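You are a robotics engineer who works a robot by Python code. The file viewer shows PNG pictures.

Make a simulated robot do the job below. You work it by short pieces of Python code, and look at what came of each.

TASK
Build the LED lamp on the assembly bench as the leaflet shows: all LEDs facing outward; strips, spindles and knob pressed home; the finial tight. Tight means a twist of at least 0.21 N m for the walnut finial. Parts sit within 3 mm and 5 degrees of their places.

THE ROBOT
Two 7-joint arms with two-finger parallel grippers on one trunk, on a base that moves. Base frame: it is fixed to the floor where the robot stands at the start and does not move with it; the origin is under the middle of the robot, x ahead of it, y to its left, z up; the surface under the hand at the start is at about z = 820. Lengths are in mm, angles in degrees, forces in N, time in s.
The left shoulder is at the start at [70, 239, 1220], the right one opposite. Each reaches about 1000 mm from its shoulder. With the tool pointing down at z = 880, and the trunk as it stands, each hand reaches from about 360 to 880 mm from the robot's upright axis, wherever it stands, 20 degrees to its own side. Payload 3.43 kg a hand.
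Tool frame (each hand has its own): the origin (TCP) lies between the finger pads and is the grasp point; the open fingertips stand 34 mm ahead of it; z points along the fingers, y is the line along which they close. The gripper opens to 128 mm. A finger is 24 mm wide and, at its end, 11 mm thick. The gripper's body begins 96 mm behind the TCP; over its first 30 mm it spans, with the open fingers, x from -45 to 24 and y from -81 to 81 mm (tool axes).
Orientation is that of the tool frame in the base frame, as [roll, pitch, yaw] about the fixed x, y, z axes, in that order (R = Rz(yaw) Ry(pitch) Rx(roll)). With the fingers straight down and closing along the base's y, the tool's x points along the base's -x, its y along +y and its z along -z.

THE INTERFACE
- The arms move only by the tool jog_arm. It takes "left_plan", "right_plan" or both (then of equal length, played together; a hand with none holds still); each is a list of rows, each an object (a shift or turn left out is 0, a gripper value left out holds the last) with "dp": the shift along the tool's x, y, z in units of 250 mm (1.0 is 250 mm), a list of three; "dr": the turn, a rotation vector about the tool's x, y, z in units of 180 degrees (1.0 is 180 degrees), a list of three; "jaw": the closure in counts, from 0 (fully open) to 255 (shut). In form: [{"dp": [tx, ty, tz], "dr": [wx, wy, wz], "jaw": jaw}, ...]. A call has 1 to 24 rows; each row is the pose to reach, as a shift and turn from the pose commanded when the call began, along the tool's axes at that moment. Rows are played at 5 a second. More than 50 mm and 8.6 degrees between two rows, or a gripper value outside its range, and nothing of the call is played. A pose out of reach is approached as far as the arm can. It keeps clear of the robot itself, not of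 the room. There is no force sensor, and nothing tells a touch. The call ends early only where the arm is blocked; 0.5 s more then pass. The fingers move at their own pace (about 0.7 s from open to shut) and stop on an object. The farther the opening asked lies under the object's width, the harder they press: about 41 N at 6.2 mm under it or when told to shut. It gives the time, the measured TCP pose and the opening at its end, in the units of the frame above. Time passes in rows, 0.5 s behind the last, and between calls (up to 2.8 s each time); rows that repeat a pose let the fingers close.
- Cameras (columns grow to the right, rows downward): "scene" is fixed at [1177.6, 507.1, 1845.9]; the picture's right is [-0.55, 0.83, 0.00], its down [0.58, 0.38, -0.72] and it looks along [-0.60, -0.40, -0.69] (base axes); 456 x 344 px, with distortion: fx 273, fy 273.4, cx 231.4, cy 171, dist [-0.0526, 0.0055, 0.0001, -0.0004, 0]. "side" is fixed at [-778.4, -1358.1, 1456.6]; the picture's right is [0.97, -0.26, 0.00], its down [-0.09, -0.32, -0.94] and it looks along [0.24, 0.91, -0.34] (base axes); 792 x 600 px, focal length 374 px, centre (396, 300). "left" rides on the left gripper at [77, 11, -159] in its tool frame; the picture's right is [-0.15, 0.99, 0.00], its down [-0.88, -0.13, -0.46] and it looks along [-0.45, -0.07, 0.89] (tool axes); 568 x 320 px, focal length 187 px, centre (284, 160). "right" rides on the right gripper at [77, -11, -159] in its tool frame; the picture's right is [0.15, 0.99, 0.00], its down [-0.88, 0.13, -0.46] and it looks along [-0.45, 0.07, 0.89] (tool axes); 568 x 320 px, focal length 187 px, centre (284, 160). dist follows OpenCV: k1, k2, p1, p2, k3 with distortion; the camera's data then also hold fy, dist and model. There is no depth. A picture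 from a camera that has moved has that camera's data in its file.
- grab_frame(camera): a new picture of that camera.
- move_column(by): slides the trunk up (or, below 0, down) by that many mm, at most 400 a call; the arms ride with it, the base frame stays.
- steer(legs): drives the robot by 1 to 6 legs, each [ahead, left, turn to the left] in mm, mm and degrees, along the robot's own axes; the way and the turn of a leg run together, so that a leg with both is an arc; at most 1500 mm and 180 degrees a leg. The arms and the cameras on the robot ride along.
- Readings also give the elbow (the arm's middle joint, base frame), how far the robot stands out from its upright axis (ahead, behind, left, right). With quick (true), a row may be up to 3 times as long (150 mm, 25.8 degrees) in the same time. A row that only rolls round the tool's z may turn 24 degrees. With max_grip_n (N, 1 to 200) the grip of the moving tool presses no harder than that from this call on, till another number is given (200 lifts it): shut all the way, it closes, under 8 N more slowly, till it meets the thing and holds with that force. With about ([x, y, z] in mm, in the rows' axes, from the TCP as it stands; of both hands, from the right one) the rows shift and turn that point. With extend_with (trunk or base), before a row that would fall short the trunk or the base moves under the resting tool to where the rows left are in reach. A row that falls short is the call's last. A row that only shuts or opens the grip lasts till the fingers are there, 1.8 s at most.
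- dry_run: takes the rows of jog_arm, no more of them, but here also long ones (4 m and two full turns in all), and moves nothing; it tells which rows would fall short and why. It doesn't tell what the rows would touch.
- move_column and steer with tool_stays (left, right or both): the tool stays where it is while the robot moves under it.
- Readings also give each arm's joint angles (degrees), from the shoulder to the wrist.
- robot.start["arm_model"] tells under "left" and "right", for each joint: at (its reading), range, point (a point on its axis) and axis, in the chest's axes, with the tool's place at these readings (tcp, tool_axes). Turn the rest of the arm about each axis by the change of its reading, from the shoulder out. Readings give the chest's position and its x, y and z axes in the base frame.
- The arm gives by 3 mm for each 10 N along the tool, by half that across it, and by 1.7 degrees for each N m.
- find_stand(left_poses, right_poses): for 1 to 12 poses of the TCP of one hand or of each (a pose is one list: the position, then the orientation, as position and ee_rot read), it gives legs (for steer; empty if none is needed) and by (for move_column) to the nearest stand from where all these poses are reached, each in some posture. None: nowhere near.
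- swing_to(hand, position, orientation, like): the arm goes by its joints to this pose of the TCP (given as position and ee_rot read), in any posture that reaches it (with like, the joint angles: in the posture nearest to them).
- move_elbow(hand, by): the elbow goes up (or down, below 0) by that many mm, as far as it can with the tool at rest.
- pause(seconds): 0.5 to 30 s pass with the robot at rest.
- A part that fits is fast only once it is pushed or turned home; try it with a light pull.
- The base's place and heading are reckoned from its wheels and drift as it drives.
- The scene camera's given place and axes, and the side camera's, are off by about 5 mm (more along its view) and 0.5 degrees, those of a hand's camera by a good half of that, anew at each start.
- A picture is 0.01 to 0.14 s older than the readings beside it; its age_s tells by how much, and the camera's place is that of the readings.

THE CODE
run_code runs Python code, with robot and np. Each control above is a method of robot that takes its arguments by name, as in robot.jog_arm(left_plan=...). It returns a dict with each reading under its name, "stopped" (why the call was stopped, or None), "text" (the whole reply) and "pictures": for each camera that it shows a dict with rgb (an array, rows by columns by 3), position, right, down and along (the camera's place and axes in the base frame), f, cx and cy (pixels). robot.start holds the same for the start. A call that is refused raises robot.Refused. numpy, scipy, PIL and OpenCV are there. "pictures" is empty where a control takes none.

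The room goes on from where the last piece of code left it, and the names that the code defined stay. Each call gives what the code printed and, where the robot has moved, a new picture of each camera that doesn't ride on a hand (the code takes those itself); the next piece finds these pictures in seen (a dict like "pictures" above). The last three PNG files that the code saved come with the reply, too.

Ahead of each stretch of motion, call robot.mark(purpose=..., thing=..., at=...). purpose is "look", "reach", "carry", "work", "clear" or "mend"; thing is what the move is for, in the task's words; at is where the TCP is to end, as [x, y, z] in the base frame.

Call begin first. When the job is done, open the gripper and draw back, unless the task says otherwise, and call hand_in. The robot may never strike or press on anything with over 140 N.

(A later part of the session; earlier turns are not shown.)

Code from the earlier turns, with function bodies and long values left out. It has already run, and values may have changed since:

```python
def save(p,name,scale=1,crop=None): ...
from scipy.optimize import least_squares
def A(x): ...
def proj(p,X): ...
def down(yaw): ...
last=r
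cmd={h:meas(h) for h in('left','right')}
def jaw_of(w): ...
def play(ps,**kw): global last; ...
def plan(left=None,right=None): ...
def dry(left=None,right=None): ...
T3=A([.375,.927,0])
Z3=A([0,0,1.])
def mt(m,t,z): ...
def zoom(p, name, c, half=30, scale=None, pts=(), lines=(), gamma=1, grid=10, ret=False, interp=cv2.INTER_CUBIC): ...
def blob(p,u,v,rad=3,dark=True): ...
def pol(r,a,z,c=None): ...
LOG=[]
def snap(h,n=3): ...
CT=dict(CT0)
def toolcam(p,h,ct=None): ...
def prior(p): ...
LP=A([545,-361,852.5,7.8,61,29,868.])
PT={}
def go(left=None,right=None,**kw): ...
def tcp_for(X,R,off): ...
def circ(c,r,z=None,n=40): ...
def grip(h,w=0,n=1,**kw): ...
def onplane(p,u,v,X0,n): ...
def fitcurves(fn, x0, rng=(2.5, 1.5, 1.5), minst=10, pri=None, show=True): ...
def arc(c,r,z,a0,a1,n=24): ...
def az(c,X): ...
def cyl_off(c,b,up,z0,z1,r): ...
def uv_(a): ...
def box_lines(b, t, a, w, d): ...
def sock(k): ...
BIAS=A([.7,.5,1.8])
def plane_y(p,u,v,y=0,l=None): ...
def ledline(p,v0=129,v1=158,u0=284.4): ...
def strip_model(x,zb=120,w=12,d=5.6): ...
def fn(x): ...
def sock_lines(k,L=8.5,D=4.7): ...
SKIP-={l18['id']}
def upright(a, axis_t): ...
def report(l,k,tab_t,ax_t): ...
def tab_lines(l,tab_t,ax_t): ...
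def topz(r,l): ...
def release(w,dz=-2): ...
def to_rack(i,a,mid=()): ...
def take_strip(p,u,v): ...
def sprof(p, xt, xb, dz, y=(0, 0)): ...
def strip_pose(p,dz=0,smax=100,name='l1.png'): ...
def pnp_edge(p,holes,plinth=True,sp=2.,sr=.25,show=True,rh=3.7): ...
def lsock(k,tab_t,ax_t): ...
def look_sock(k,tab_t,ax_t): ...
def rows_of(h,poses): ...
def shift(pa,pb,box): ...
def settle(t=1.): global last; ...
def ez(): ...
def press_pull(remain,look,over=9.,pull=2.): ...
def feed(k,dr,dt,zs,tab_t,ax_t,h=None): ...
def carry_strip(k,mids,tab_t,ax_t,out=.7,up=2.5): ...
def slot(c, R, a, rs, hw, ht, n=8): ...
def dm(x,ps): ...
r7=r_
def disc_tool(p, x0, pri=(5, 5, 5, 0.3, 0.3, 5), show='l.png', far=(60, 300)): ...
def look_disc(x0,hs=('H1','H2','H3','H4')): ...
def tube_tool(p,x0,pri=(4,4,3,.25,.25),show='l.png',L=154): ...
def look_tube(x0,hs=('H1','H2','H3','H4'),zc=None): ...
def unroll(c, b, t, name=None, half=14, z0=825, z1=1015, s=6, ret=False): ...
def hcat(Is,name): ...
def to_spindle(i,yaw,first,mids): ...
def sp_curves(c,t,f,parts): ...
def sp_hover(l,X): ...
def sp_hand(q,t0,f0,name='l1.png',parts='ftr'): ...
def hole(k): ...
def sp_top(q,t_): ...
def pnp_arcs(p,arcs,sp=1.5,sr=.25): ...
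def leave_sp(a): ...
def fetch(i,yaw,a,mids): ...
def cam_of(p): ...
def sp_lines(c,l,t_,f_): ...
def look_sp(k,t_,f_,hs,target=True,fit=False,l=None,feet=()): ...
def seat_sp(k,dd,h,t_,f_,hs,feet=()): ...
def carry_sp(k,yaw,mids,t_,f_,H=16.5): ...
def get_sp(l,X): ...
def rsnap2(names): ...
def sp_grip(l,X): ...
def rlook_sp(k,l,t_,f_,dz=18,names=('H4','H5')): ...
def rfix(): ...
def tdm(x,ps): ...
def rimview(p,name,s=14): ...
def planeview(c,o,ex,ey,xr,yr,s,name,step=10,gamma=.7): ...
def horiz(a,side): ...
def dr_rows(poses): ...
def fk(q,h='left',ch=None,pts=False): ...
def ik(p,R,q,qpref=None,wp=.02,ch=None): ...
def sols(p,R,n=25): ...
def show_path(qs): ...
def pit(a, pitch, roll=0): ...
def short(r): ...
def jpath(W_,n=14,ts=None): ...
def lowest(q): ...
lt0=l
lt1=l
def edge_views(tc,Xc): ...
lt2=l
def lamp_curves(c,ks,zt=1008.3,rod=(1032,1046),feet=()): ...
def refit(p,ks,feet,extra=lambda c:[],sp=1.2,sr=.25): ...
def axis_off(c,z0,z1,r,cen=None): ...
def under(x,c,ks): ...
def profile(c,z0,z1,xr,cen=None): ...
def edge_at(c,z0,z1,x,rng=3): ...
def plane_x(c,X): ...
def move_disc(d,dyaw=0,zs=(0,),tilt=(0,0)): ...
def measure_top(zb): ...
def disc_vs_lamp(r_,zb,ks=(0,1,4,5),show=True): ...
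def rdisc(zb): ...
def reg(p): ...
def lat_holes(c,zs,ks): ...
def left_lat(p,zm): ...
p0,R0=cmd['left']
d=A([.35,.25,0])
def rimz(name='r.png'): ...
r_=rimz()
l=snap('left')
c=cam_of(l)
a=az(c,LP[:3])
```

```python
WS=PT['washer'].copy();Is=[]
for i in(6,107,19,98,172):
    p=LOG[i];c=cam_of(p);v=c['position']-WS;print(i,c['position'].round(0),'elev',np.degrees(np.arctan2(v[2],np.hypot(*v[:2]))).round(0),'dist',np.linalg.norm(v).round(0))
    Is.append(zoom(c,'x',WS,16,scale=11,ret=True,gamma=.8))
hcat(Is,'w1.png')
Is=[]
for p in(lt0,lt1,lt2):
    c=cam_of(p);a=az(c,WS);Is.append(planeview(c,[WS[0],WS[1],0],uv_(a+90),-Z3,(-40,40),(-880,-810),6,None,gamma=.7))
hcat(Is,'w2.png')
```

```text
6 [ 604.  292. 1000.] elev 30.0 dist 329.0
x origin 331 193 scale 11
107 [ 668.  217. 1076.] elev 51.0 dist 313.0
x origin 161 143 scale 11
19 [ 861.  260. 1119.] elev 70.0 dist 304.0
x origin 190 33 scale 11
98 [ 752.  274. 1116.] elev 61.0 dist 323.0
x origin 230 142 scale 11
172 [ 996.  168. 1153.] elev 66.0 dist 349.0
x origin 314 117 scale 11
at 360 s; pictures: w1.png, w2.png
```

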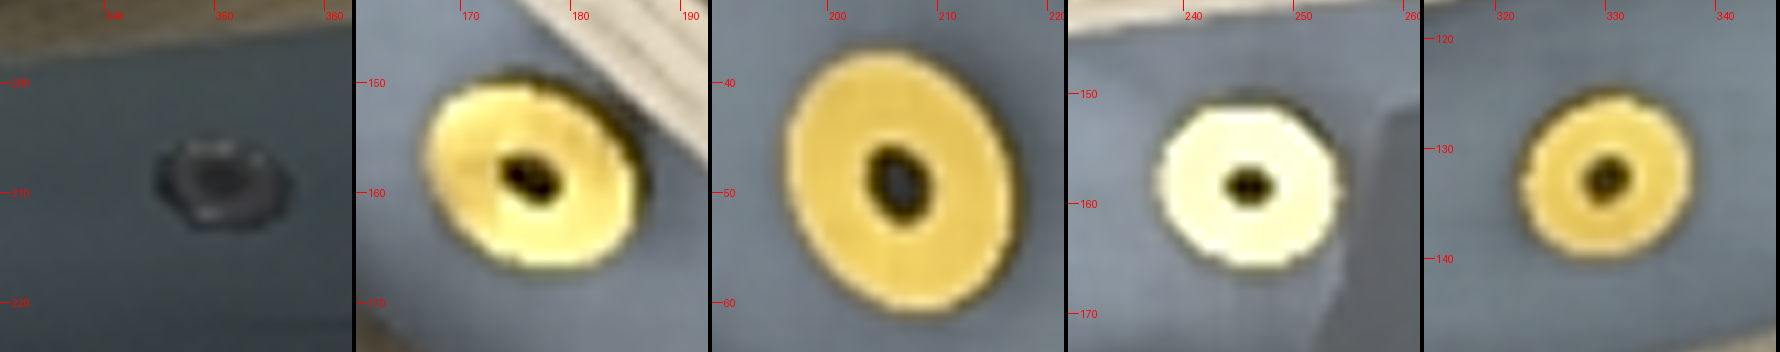

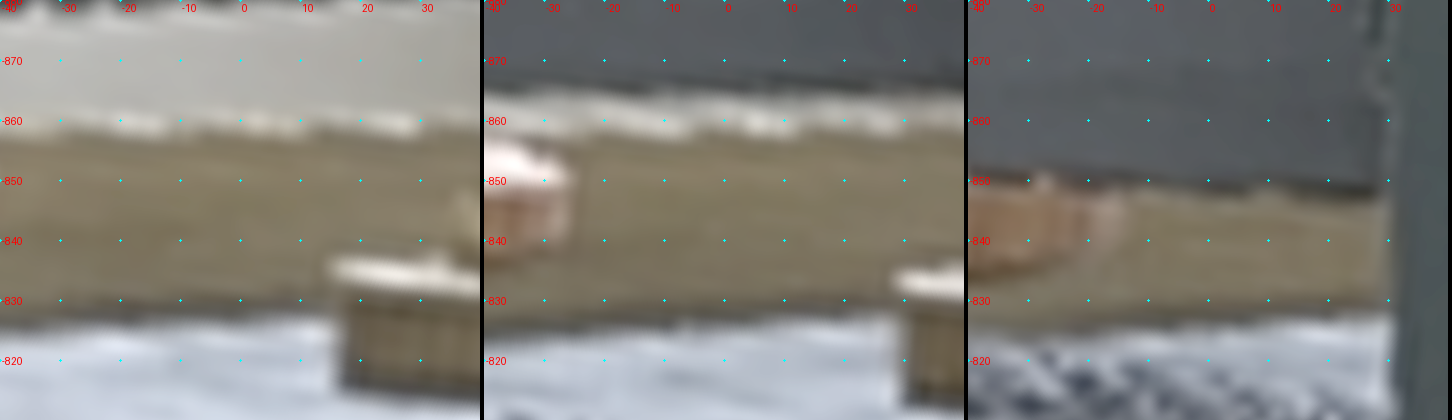

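```python
rall=[p for p in LOG if p['h']=='right' and p['id']>=8 and abs(p['cmd'][0][0]-474.6)<1]
ref=r7
for p in rall[::4]+[rall[-1]]:
    try: print(p['id'],'bark',shift(ref,p,(292,45,312,85))[:2],'bark2',shift(ref,p,(310,8,328,30))[:2],'bench',shift(ref,p,(200,20,280,110))[:2],'leaflet',shift(ref,p,(305,130,345,165))[:2])
    except Exception as e: print(p['id'],'fail')
def wm(x,ps): return [(cam_of(p),arc(x,r,x[2],a0,a1,24)) for p in ps for r,a0,a1 in((x[3],az(cam_of(p),x[:3])+80,az(cam_of(p),x[:3])+280),(x[4],0,345))]
xw=fitcurves(lambda x:wm(x,[LOG[i] for i in(17,19,55,57,77,79,98,107)]),[*WS,14,4.3],rng=(1.5,1.2),show=False);print(xw)
```

```text
8 bark [ 0.06 -0.86] bark2 [ 0.13 -0.71] bench [ 0.25 -0.13] leaflet [ 0.03 -0.02]
16 bark [ 0.09 -0.44] bark2 [ 0.18 -0.6 ] bench [ 0.24 -0.28] leaflet [ 0.11 -0.07]
25 bark [-0.67  0.01] bark2 [-0.78  0.21] bench [0.12 0.16] leaflet [-0.44  0.15]
34 bark [ 0.06 -0.33] bark2 [ 0.27 -0.2 ] bench [-0.05  0.13] leaflet [0.03 0.  ]
42 bark [ 0.45 -0.93] bark2 [ 0.91 -1.18] bench [ 0.21 -0.3 ] leaflet [ 0.28 -0.04]
54 bark [ 0.22 -0.3 ] bark2 [ 0.58 -1.2 ] bench [ 1.06 -0.58] leaflet [0.17 0.02]
66 bark [ 0.19 -0.61] bark2 [ 0.38 -1.13] bench [ 0.42 -0.58] leaflet [ 0.08 -0.13]
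74 bark [-0.1  -1.12] bark2 [-0.08 -0.28] bench [0.14 0.36] leaflet [-0.39  0.2 ]
83 bark [ 0.14 -0.4 ] bark2 [ 0.23 -0.7 ] bench [ 0.56 -0.34] leaflet [ 0.01 -0.02]
100 bark [0.05 0.05] bark2 [0.16 0.04] bench [-0.3   0.22] leaflet [0.   0.01]
112 bark [-0.13 -0.36] bark2 [-0.32  0.31] bench [-0.14  0.33] leaflet [-0.19 -0.03]
121 bark [0.05 0.11] bark2 [0.04 0.13] bench [-0.02  0.08] leaflet [ 0.06 -0.01]
134 bark [0.08 0.05] bark2 [ 0.13 -0.  ] bench [-0.21  0.12] leaflet [ 0.11 -0.04]
149 bark [0.02 0.24] bark2 [0.06 0.56] bench [-0.85  0.59] leaflet [ 0.02 -0.01]
165 bark [-0.26  0.68] bark2 [-0.3   1.08] bench [ 0.87 -0.62] leaflet [-0.   -0.07]
182 bark [-0.7  1.7] bark2 [-0.84  1.52] bench [-0.18 -0.07] leaflet [-0.15  0.11]
189 bark [-0.97  1.55] bark2 [-0.99  1.56] bench [-0.56  0.34] leaflet [-0.38  0.24]
195 bark [-0.7   1.66] bark2 [-0.83  1.51] bench [-0.39  0.1 ] leaflet [-0.13  0.15]
195 bark [-0.7   1.66] bark2 [-0.83  1.51] bench [-0.39  0.1 ] leaflet [-0.13  0.15]
[855.59 158.87 833.25  13.24   3.77]
at 360 s; pictures: none, as the robot has not moved
```

```python
WS=A([855.55,158.9,833.2]);Rw=down(163);Pw=A([WS[0],WS[1],893.])+BIAS+[.3,1.2,0]
p0,R0=cmd['left'];back=p0-R0[:,2]*52+[0,0,2]
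wps=[dict(p=p0-R0[:,2]*30+[0,0,1],v=14,b=8),dict(p=back+[8,15,8],v=30,b=25),dict(p=mt(640,170,1030),R=pit(-80,55,-8),b=80),dict(p=mt(715,400,985),R=pit(-80,8,-24),w=40,b=60),dict(p=Pw+[-3,-5,35],R=Rw,b=25),dict(p=Pw,v=25)]
print(np.abs(pit(-80,0,-27)-Rw).max())
dry(left=wps)
q=A(last['left_joint angles'])
for p,R,j in plan(left=wps)['left'][::2]:
    q,e=ik(p,R,q,wp=.05);show_path([q]);print('     low',lowest(q))
```

```text
0.0
18 rows; every row is in reach
[   1.   32.  -31.  123. -138.   14.   76.] tcp m,t,z [ 598.  -47. 1017.] zdir [ 0.15 -0.99  0.  ] wrist [ 478.  156. 1017.] elb [278. 423. 963.]
     low [537. 103. 936.]
[  -3.   37.  -30.  126. -136.   12.   77.] tcp m,t,z [ 583.  -14. 1021.] zdir [ 0.15 -0.99  0.  ] wrist [ 463.  189. 1021.] elb [265. 460. 983.]
     low [522. 135. 940.]
[  -4.   49.  -23.  131. -132.   19.   82.] tcp m,t,z [ 596.   57. 1028.] zdir [ 0.15 -0.97 -0.18] wrist [ 479.  256. 1071.] elb [ 280.  529. 1045.]
     low [505. 130. 964.]
[   1.   64.  -22.  131. -122.   28.   84.] tcp m,t,z [ 624.  130. 1028.] zdir [ 0.14 -0.89 -0.44] wrist [ 516.  311. 1133.] elb [ 318.  585. 1138.]
     low [625. 112. 984.]
[   8.   73.  -23.  125. -105.   40.   71.] tcp m,t,z [ 651.  204. 1022.] zdir [ 0.11 -0.74 -0.67] wrist [ 561.  355. 1180.] elb [ 338.  608. 1206.]
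     low [647. 198. 974.]
[ 16.  75. -26. 116. -97.  58.  58.] tcp m,t,z [ 675.  279. 1009.] zdir [ 0.07 -0.54 -0.84] wrist [ 613.  391. 1207.] elb [ 354.  607. 1222.]
     low [667. 285. 962.]
[ 27.  72. -30. 106. -99.  76.  47.] tcp m,t,z [700. 353. 994.] zdir [ 0.03 -0.3  -0.95] wrist [ 666.  416. 1219.] elb [ 378.  594. 1216.]
     low [687. 372. 951.]
[  33.   68.  -36.   93. -106.   87.   35.] tcp m,t,z [723. 430. 959.] zdir [ 0.01 -0.07 -1.  ] wrist [ 714.  445. 1194.] elb [ 403.  576. 1203.]
     low [709. 458. 923.]
[  33.   65.  -39.   83. -110.   85.   27.] tcp m,t,z [734. 468. 904.] zdir [ 0.  0. -1.] wrist [ 733.  468. 1140.] elb [ 412.  563. 1183.]
     low [719. 499. 870.]
at 360 s; pictures: scene, side
```

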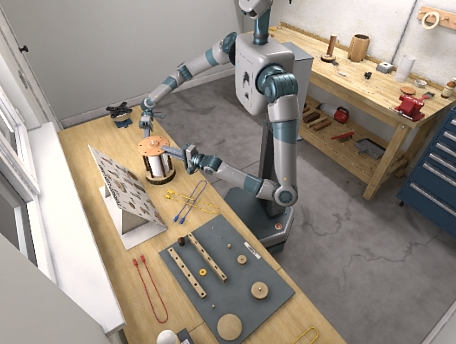

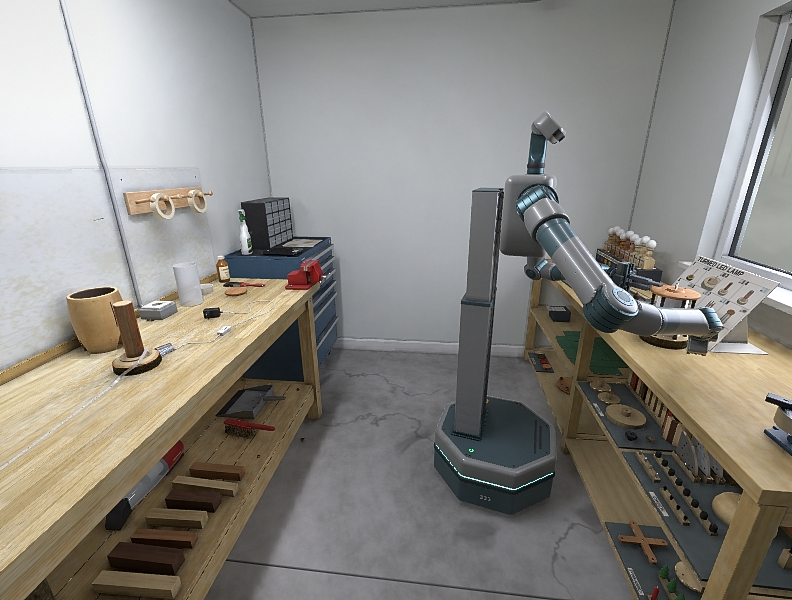

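```python
robot.mark(purpose='clear',thing='top disc',at=list(back))
play({'left':[(p0+[0,0,.5],R0,jaw_of(19))]})
robot.mark(purpose='reach',thing='brass washer',at=list(Pw))
go(left=wps)
l=snap('left');SKIP.add(l['id']);lw0=l
def washer_tool(p,x0,pri=(3,3,2,.4,.4),name='l.png',half=30):
    tc=toolcam(p,'left',CT)
    fn=lambda x:[(tc,arc(x,x[3],x[2],70,290,30)),(tc,arc(x,x[4],x[2],0,345,20))]
    x=fitcurves(fn,[*x0,13.3,3.8],rng=(2.5,1.5,1.2),pri=pri)
    if name: zoom(tc,name,x[:3],half,lines=[c[1] for c in fn(x)])
    return x
P,R=prior(l);X=R.T@(WS-P);tc=toolcam(l,'left',CT);_,u,v=blob(l,*proj(tc,X)[0],5,True);X1=onplane(tc,u,v,X,A([0,0,1.]));print(X,X1)
xw=washer_tool(l,X1,pri=(3,3,.3,1,1))
r_=rimz()
```

```text
left [ 537.3 -277.  1015.7] [90.   0.   8.6] w 18.6 err [-0.77 -0.85 -1.5 ] [-0.   -0.   -0.05] q [   0.8   30.8  -31.   123.1 -138.3   15.5   76.3] elb [413.9 280.5 956.4]
left [857.3 159.2 894.5] [-179.9    0.4  -17.3] w 39.7 err [ 0.75 -1.4  -0.3 ] [ 0.21  0.35 -0.3 ] q [  34.    65.7  -41.3   82.5 -109.5   83.1   26.8] elb [ 595.4  368.  1184.1]
[-1.24  1.25 61.94] [-1.82  3.39 61.94]
fit [-1.83  3.36 61.95 13.03  4.03] [(30, 0.01, 0.08), (20, -0.01, 0.08)]
l.png origin 257 105 scale 16
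at 366 s; pictures: scene, side, l.png, r.png
```

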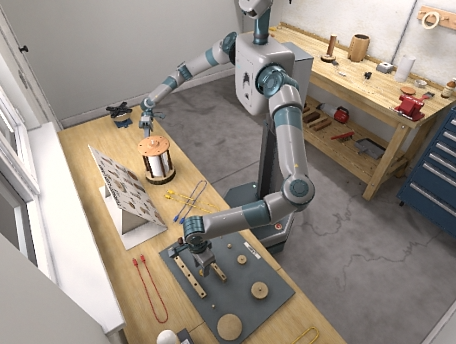

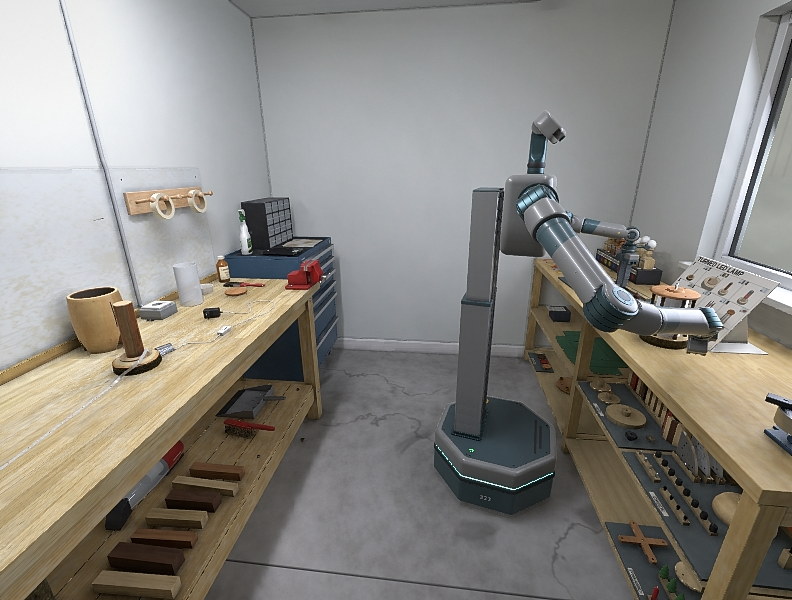

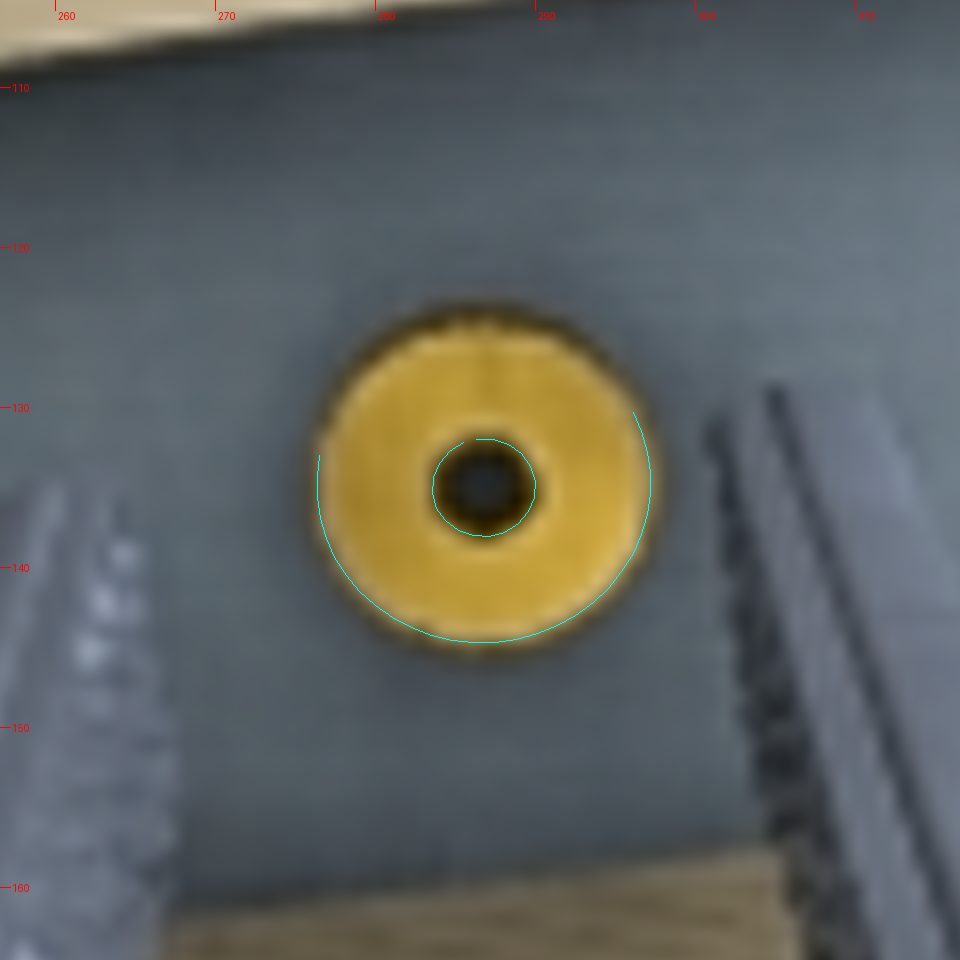

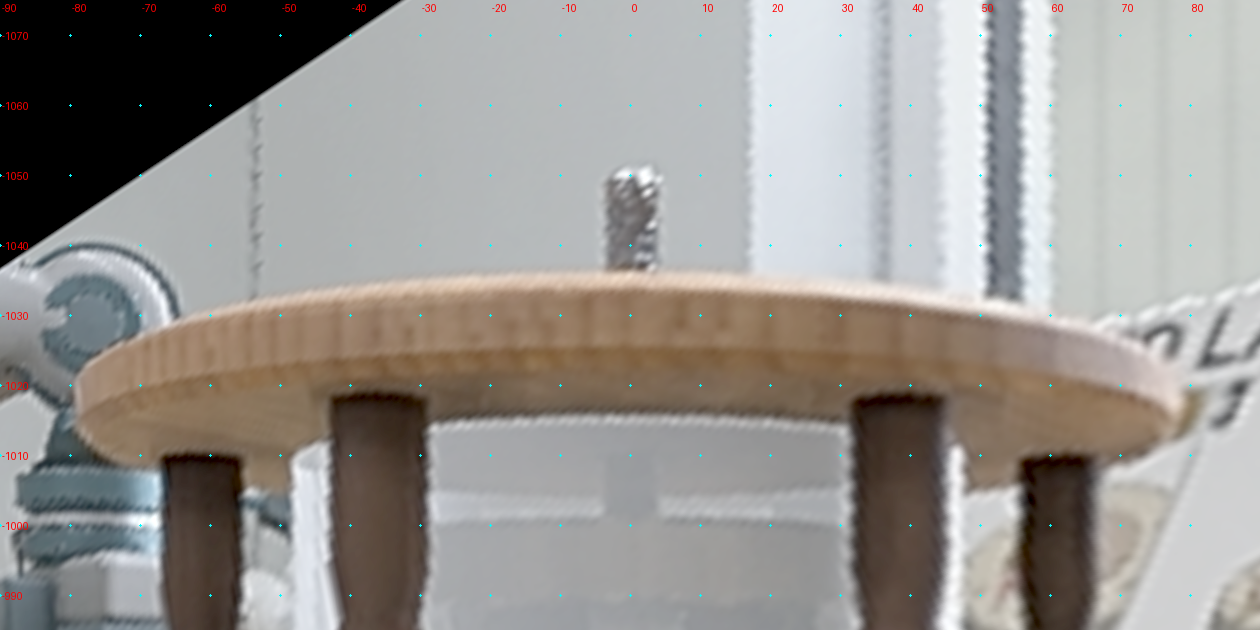

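```python
p0,R0=cmd['left'];d=R0@A([-1.3,3.3,0]);Pg=A([p0[0]+d[0],p0[1]+d[1],864.3])
robot.mark(purpose='reach',thing='brass washer',at=list(Pg))
go(left=[dict(p=Pg+[0,0,13],v=10,b=4,w=37),dict(p=Pg,v=5,w=34)]);grip('left',0)
l=snap('left');SKIP.add(l['id']);lw1=l
tc=toolcam(l,'left',CT);_,u,v=blob(l,*proj(tc,[0,0,30])[0],5,True);X1=onplane(tc,u,v,[0,0,30],A([0,0,1.]));print(X1)
xw=washer_tool(l,X1,pri=(3,3,.01,1,1))
```

```text
left [854.6 156.1 863.2] [179.9   0.2 -17.2] w 35.2 err [ 0.26 -1.72 -1.1 ] [-0.04  0.22 -0.2 ] q [  32.1   64.1  -42.    80.6 -110.5   79.8   26.4] elb [ 591.8  365.3 1171.3]
left [854.4 156.3 863. ] [179.8   0.2 -17.2] w 24.5 err [ 0.06 -1.52 -1.3 ] [-0.13  0.25 -0.2 ] q [  32.    64.1  -42.    80.6 -110.5   79.8   26.3] elb [ 591.8  365.3 1171.3]
[ 1.09 -0.09 30.  ]
fit [ 1.2   0.   30.   13.29  4.08] [(30, -0.07, 0.3), (20, 0.03, 0.15)]
l.png origin 254 113 scale 16
at 368 s; pictures: scene, side, l.png
```

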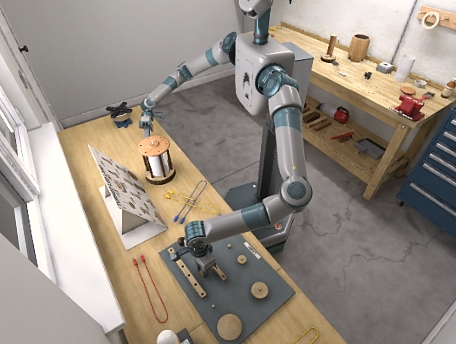

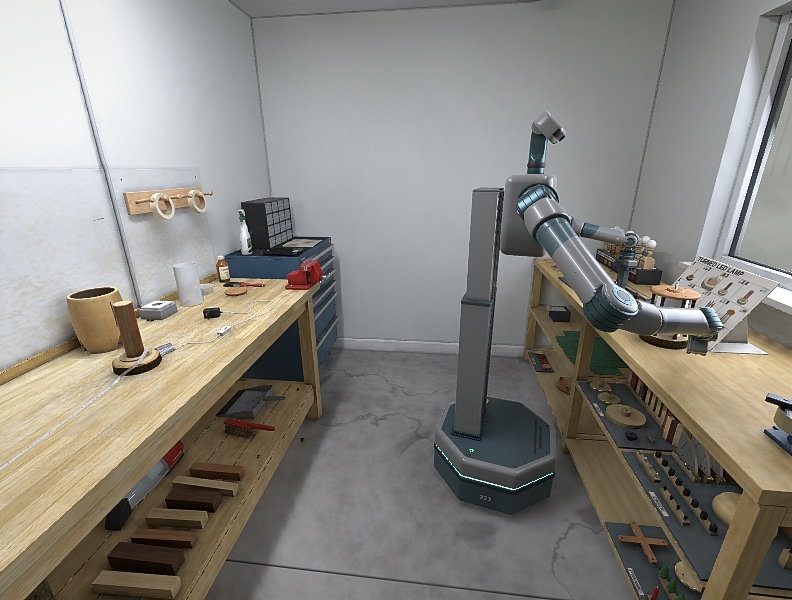

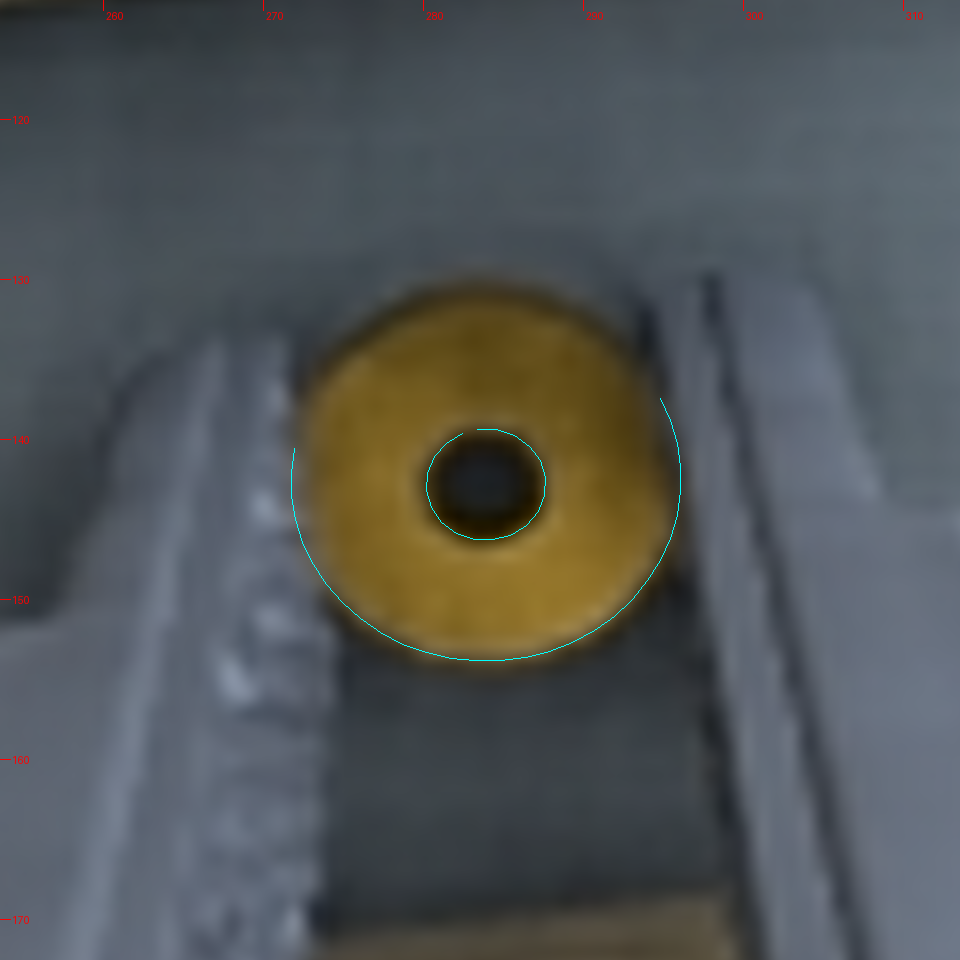

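```python
p0,R0=cmd['left']
robot.mark(purpose='carry',thing='brass washer',at=[LP[0],LP[1],1064.])
go(left=[dict(p=p0+[0,0,8],v=6,b=2),dict(p=p0+[-3,-8,58],v=22)])
l=snap('left');SKIP.add(l['id']);lw2=l
xw=washer_tool(l,xw[:3],pri=(3,3,.01,1,1));print(l['w'])
```

```text
left [849.9 149.9 919.2] [179.9   0.3 -17.2] w 24.5 err [-1.44  0.08 -3.1 ] [-0.01  0.32 -0.2 ] q [  35.2   66.8  -40.9   86.  -108.5   85.4   29.3] elb [ 597.3  371.1 1194.3]
fit [ 1.2   0.17 30.   13.19  4.31] [(30, -0.04, 0.35), (20, 0.05, 0.27)]
l.png origin 254 113 scale 16
24.5
at 369 s; pictures: scene, side, l.png
```

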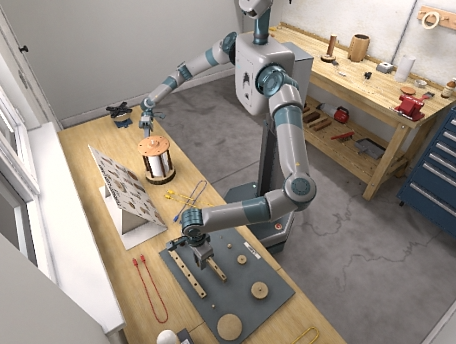

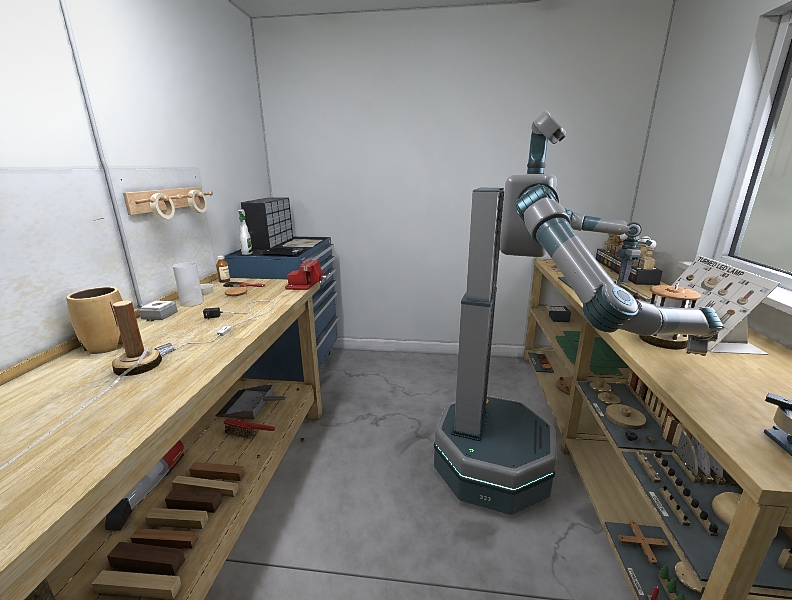

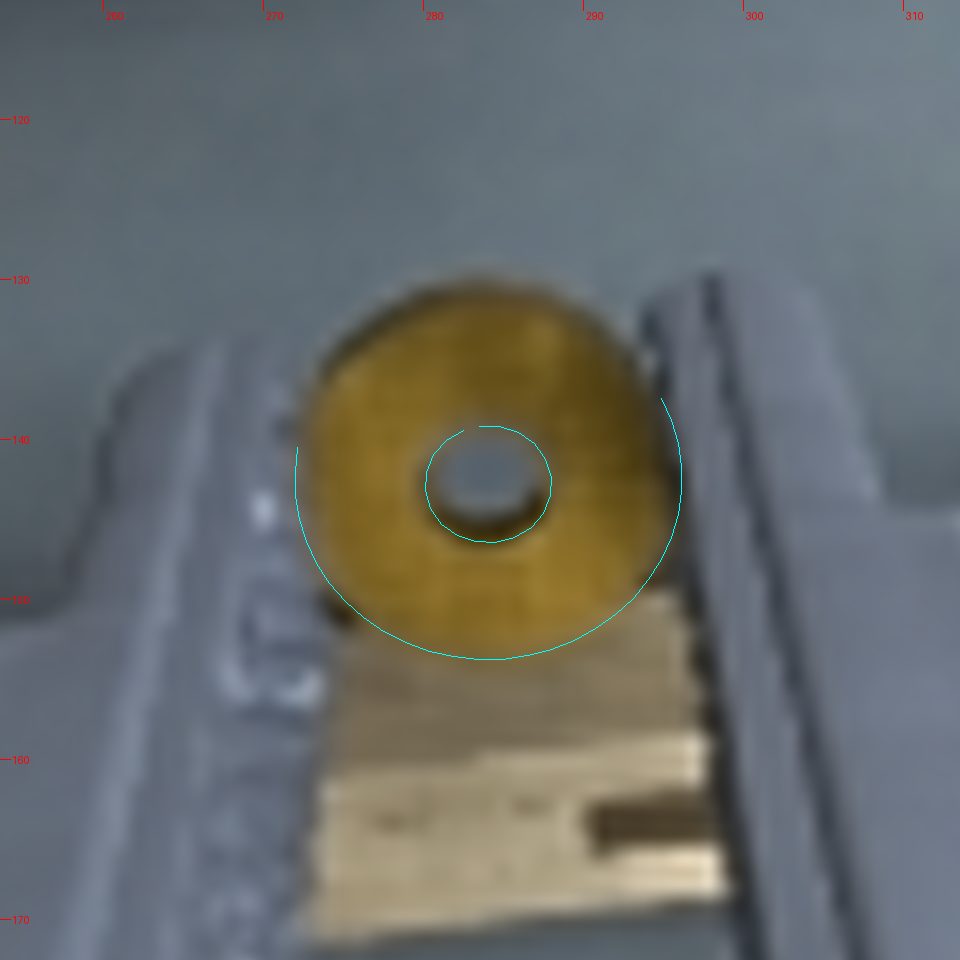

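```python
Rt=down(140);Pt=tcp_for([LP[0]+.3,LP[1],1053.8],Rt,[1.2,0,35])+A([1.2,.5,1.8])
go(left=[dict(p=mt(705,300,1040),R=down(156),b=90),dict(p=Pt+T3*70+[0,0,22],R=down(143),b=40),dict(p=Pt+[0,0,10],R=Rt,v=22,b=7),dict(p=Pt,v=5)]);settle()
def side_view(p,name,half=22,zr=(1035,1075),s=22):
    c=reg(p)[0];a=az(c,LP[:3]);planeview(c,[LP[0],LP[1],0],uv_(a+90),-Z3,(-half,half),(-zr[1],-zr[0]),s,name,step=5,gamma=.8);return c
l=snap('left');SKIP.add(l['id']);lw3=l;r_=rfix();c=side_view(r_,'r.png')
zoom(toolcam(l,'left',CT),'l.png',(284,140),(24,24));save(l,'full.png',2)
```

```text
left [ 550.  -362.2 1089.8] [-179.9    0.2  -40.2] w 24.5 err [ 0.18 -1.66 -0.8 ] [ 0.21  0.09 -0.2 ] q [ 82.   15.4 -79.5  96.2 -97.   99.1  74.7] elb [ 657.4  -43.6 1279.9]
left [ 549.9 -361.8 1089.8] [-179.9    0.2  -40.2] w 24.5 err [ 0.08 -1.26 -0.8 ] [ 0.21  0.09 -0.2 ] q [ 82.   15.4 -79.5  96.3 -97.   99.1  74.7] elb [ 656.4  -40.2 1278.3]
l.png origin 260 116 scale 20
at 375 s; pictures: scene, side, r.png, l.png, full.png
```

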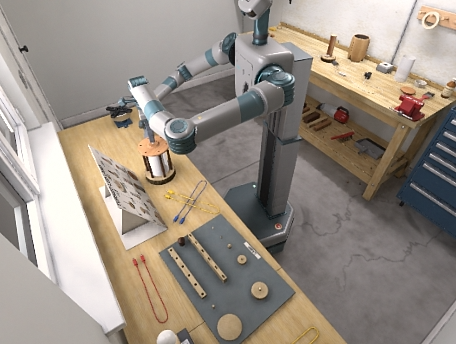

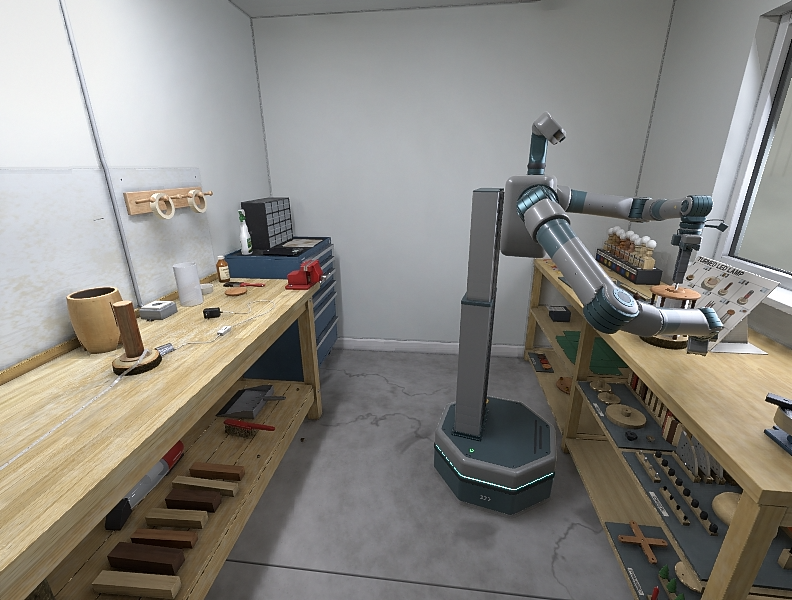

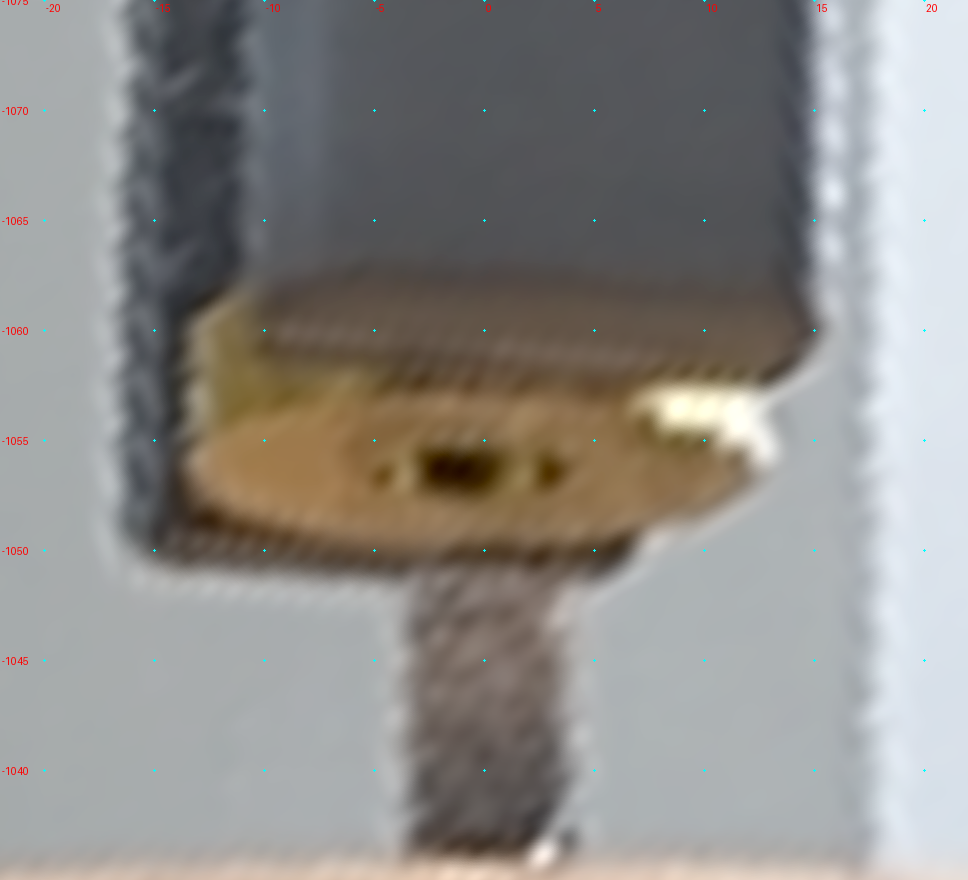

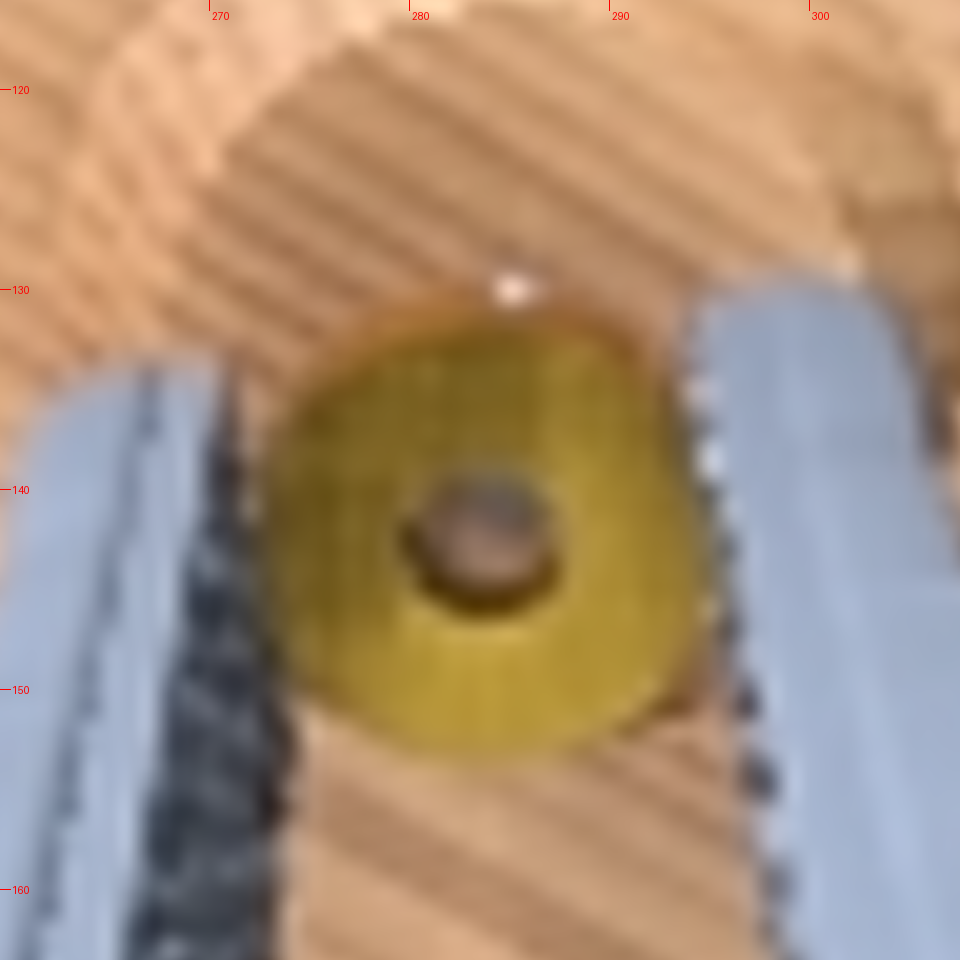

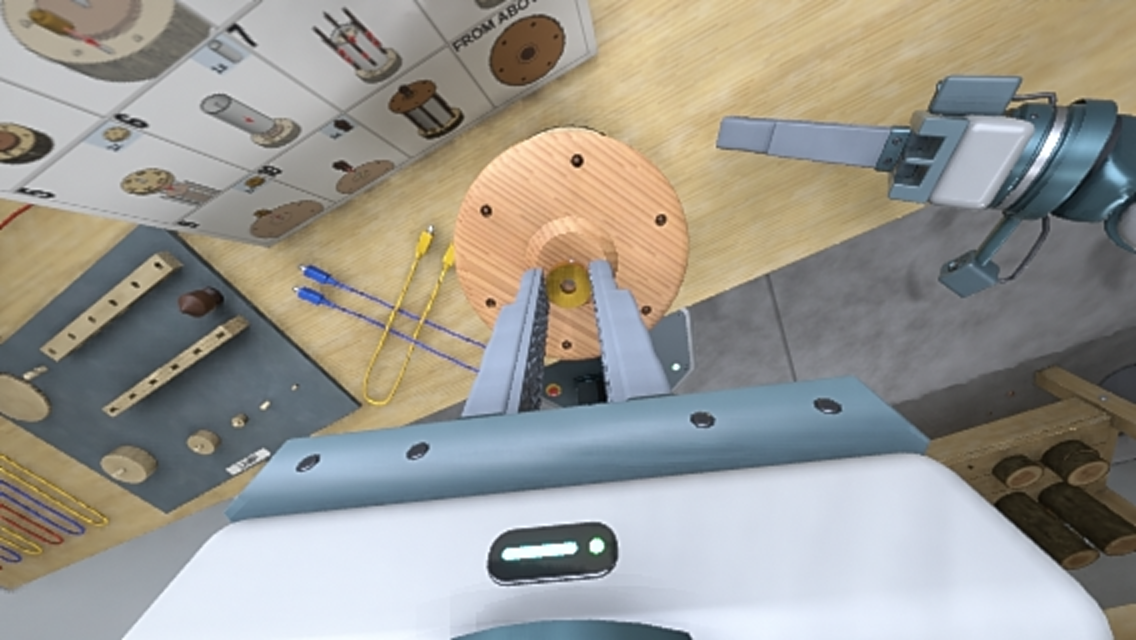

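```python
def top_tool(p,name='l.png',ang=9.2,ks=range(6)):
    # lamp axis in the tool frame from the holes of the top disc; tilt from the readings
    tc=toolcam(p,'left',CT);P,R=prior(p);c0=R.T@([LP[0]+.3,LP[1],1021.5]-P);U=[]
    def pts(x): return [x[:3]+R.T@pol(60.8,ang+x[3]+60*k,0,[0,0]) for k in ks]
    g=p['rgb'].astype(float).mean(2)
    for X in pts(np.r_[c0,0]):
        u0,v0=proj(tc,X)[0]
        try: _,u,v=blob(p,u0,v0,5,True);_,u,v=blob(p,u,v,4.2,True)
        except Exception: u,v=np.nan,np.nan
        U.append([u,v] if np.hypot(u-u0,v-v0)<4 else [np.nan]*2)
    U=A(U);m=~np.isnan(U[:,0])
    o=least_squares(lambda x:np.r_[((proj(tc,pts(x))-U)[m]).ravel()/.2,(x[:3]-c0)/3,x[3]/3],np.r_[c0,0],loss='soft_l1');x=o.x
    up=R.T@Z3;print('disc centre in tool',x[:3],'angle',ang+x[3],'res',(o.fun[:-4].reshape(-1,2)*.2).round(1).tolist())
    if name: zoom(tc,name,(284,122),62,lines=[circ(X,3.4) for X in pts(x)]+[circ(x[:3]+up*29,3.4)])
    return x[:3],up,ang+x[3]
cen,up,ang=top_tool(l)
tipT=cen+up*29;print('rod tip in tool',tipT,' washer bottom z in tool ~',tipT[2]-3)
tc=toolcam(l,'left',CT)
for z in(28.5,30,31.5): print(z,onplane(tc,*proj(tc,[1.2,.1,30])[0],[0,0,z],A([0,0,1.])))
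```

```text
disc centre in tool [ 0.51  1.83 69.64] angle 8.707270323965833 res [[0.1, -0.1], [0.0, 0.2], [-0.0, 0.1], [-0.1, -0.1], [-0.0, 0.0], [0.0, -0.1]]
l.png origin 222 60 scale 8
rod tip in tool [ 0.46  1.8  40.64]  washer bottom z in tool ~ 37.64062123821477
28.5 [ 1.81  0.18 28.5 ]
30 [ 1.2  0.1 30. ]
31.5 [ 0.59  0.02 31.5 ]
at 375 s; pictures: l.png
```

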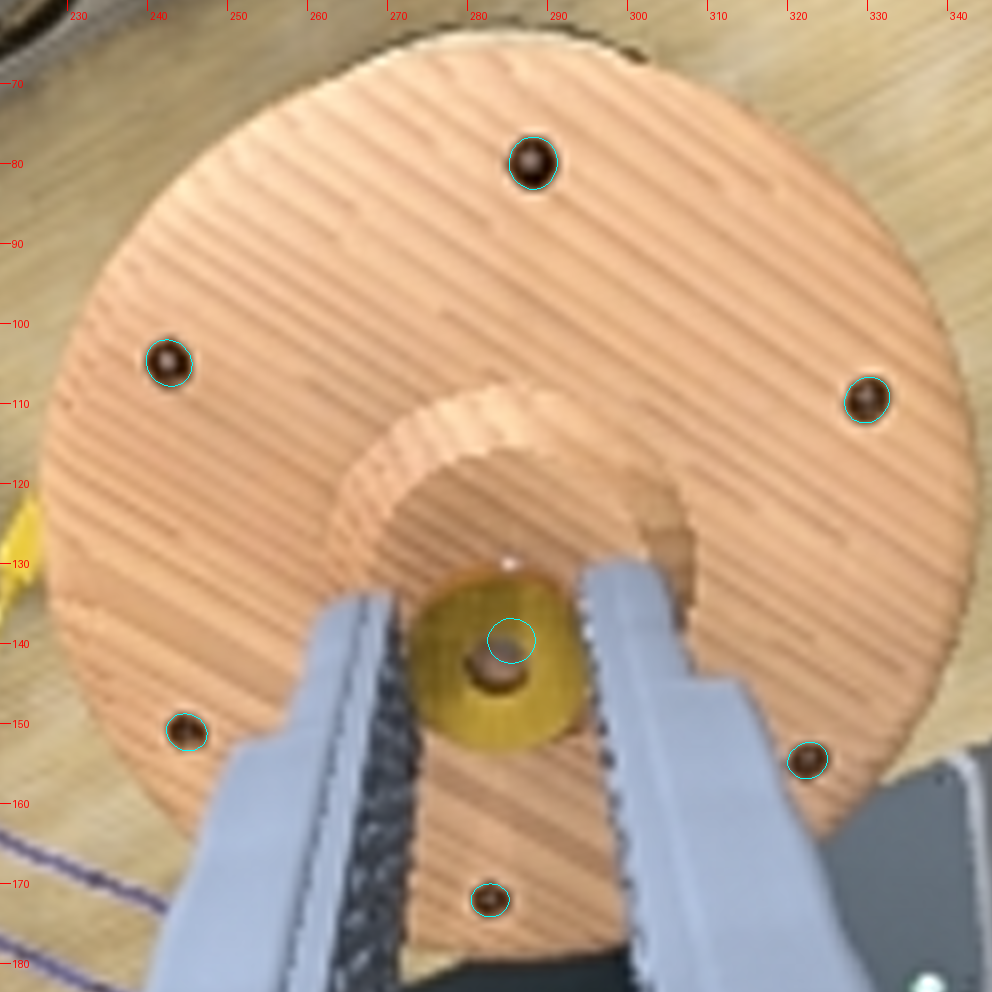

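```python
p0,R0=cmd['left'];d=R0@A([.1,1.55,0])
play({'left':[(p0+d*f-[0,0,z],R0,255) for f,z in((.6,0),(1,.4),(1,1.5),(1,3),(1,4.8),(1,6.8))]})
l=snap('left');SKIP.add(l['id']);r_=rfix();c=side_view(r_,'r.png',zr=(1030,1070));cen,up,ang=top_tool(l,None)
zoom(toolcam(l,'left',CT),'l.png',(284,140),(24,24))
```

```text
left [ 547.9 -362.8 1080.5] [-179.9    0.2  -40.2] w 24.5 err [-1.   -1.01 -3.3 ] [ 0.21  0.09 -0.2 ] q [ 81.5  15.2 -79.9  96.1 -97.5  98.7  74.7] elb [ 656.3  -41.6 1273.4]
disc centre in tool [ 0.39 -0.71 63.64] angle 8.661521212120677 res [[0.1, -0.1], [0.1, 0.0], [0.1, 0.2], [-0.3, 0.1], [-0.0, -0.0], [-0.1, -0.1]]
l.png origin 260 116 scale 20
at 377 s; pictures: scene, side, r.png, l.png
```

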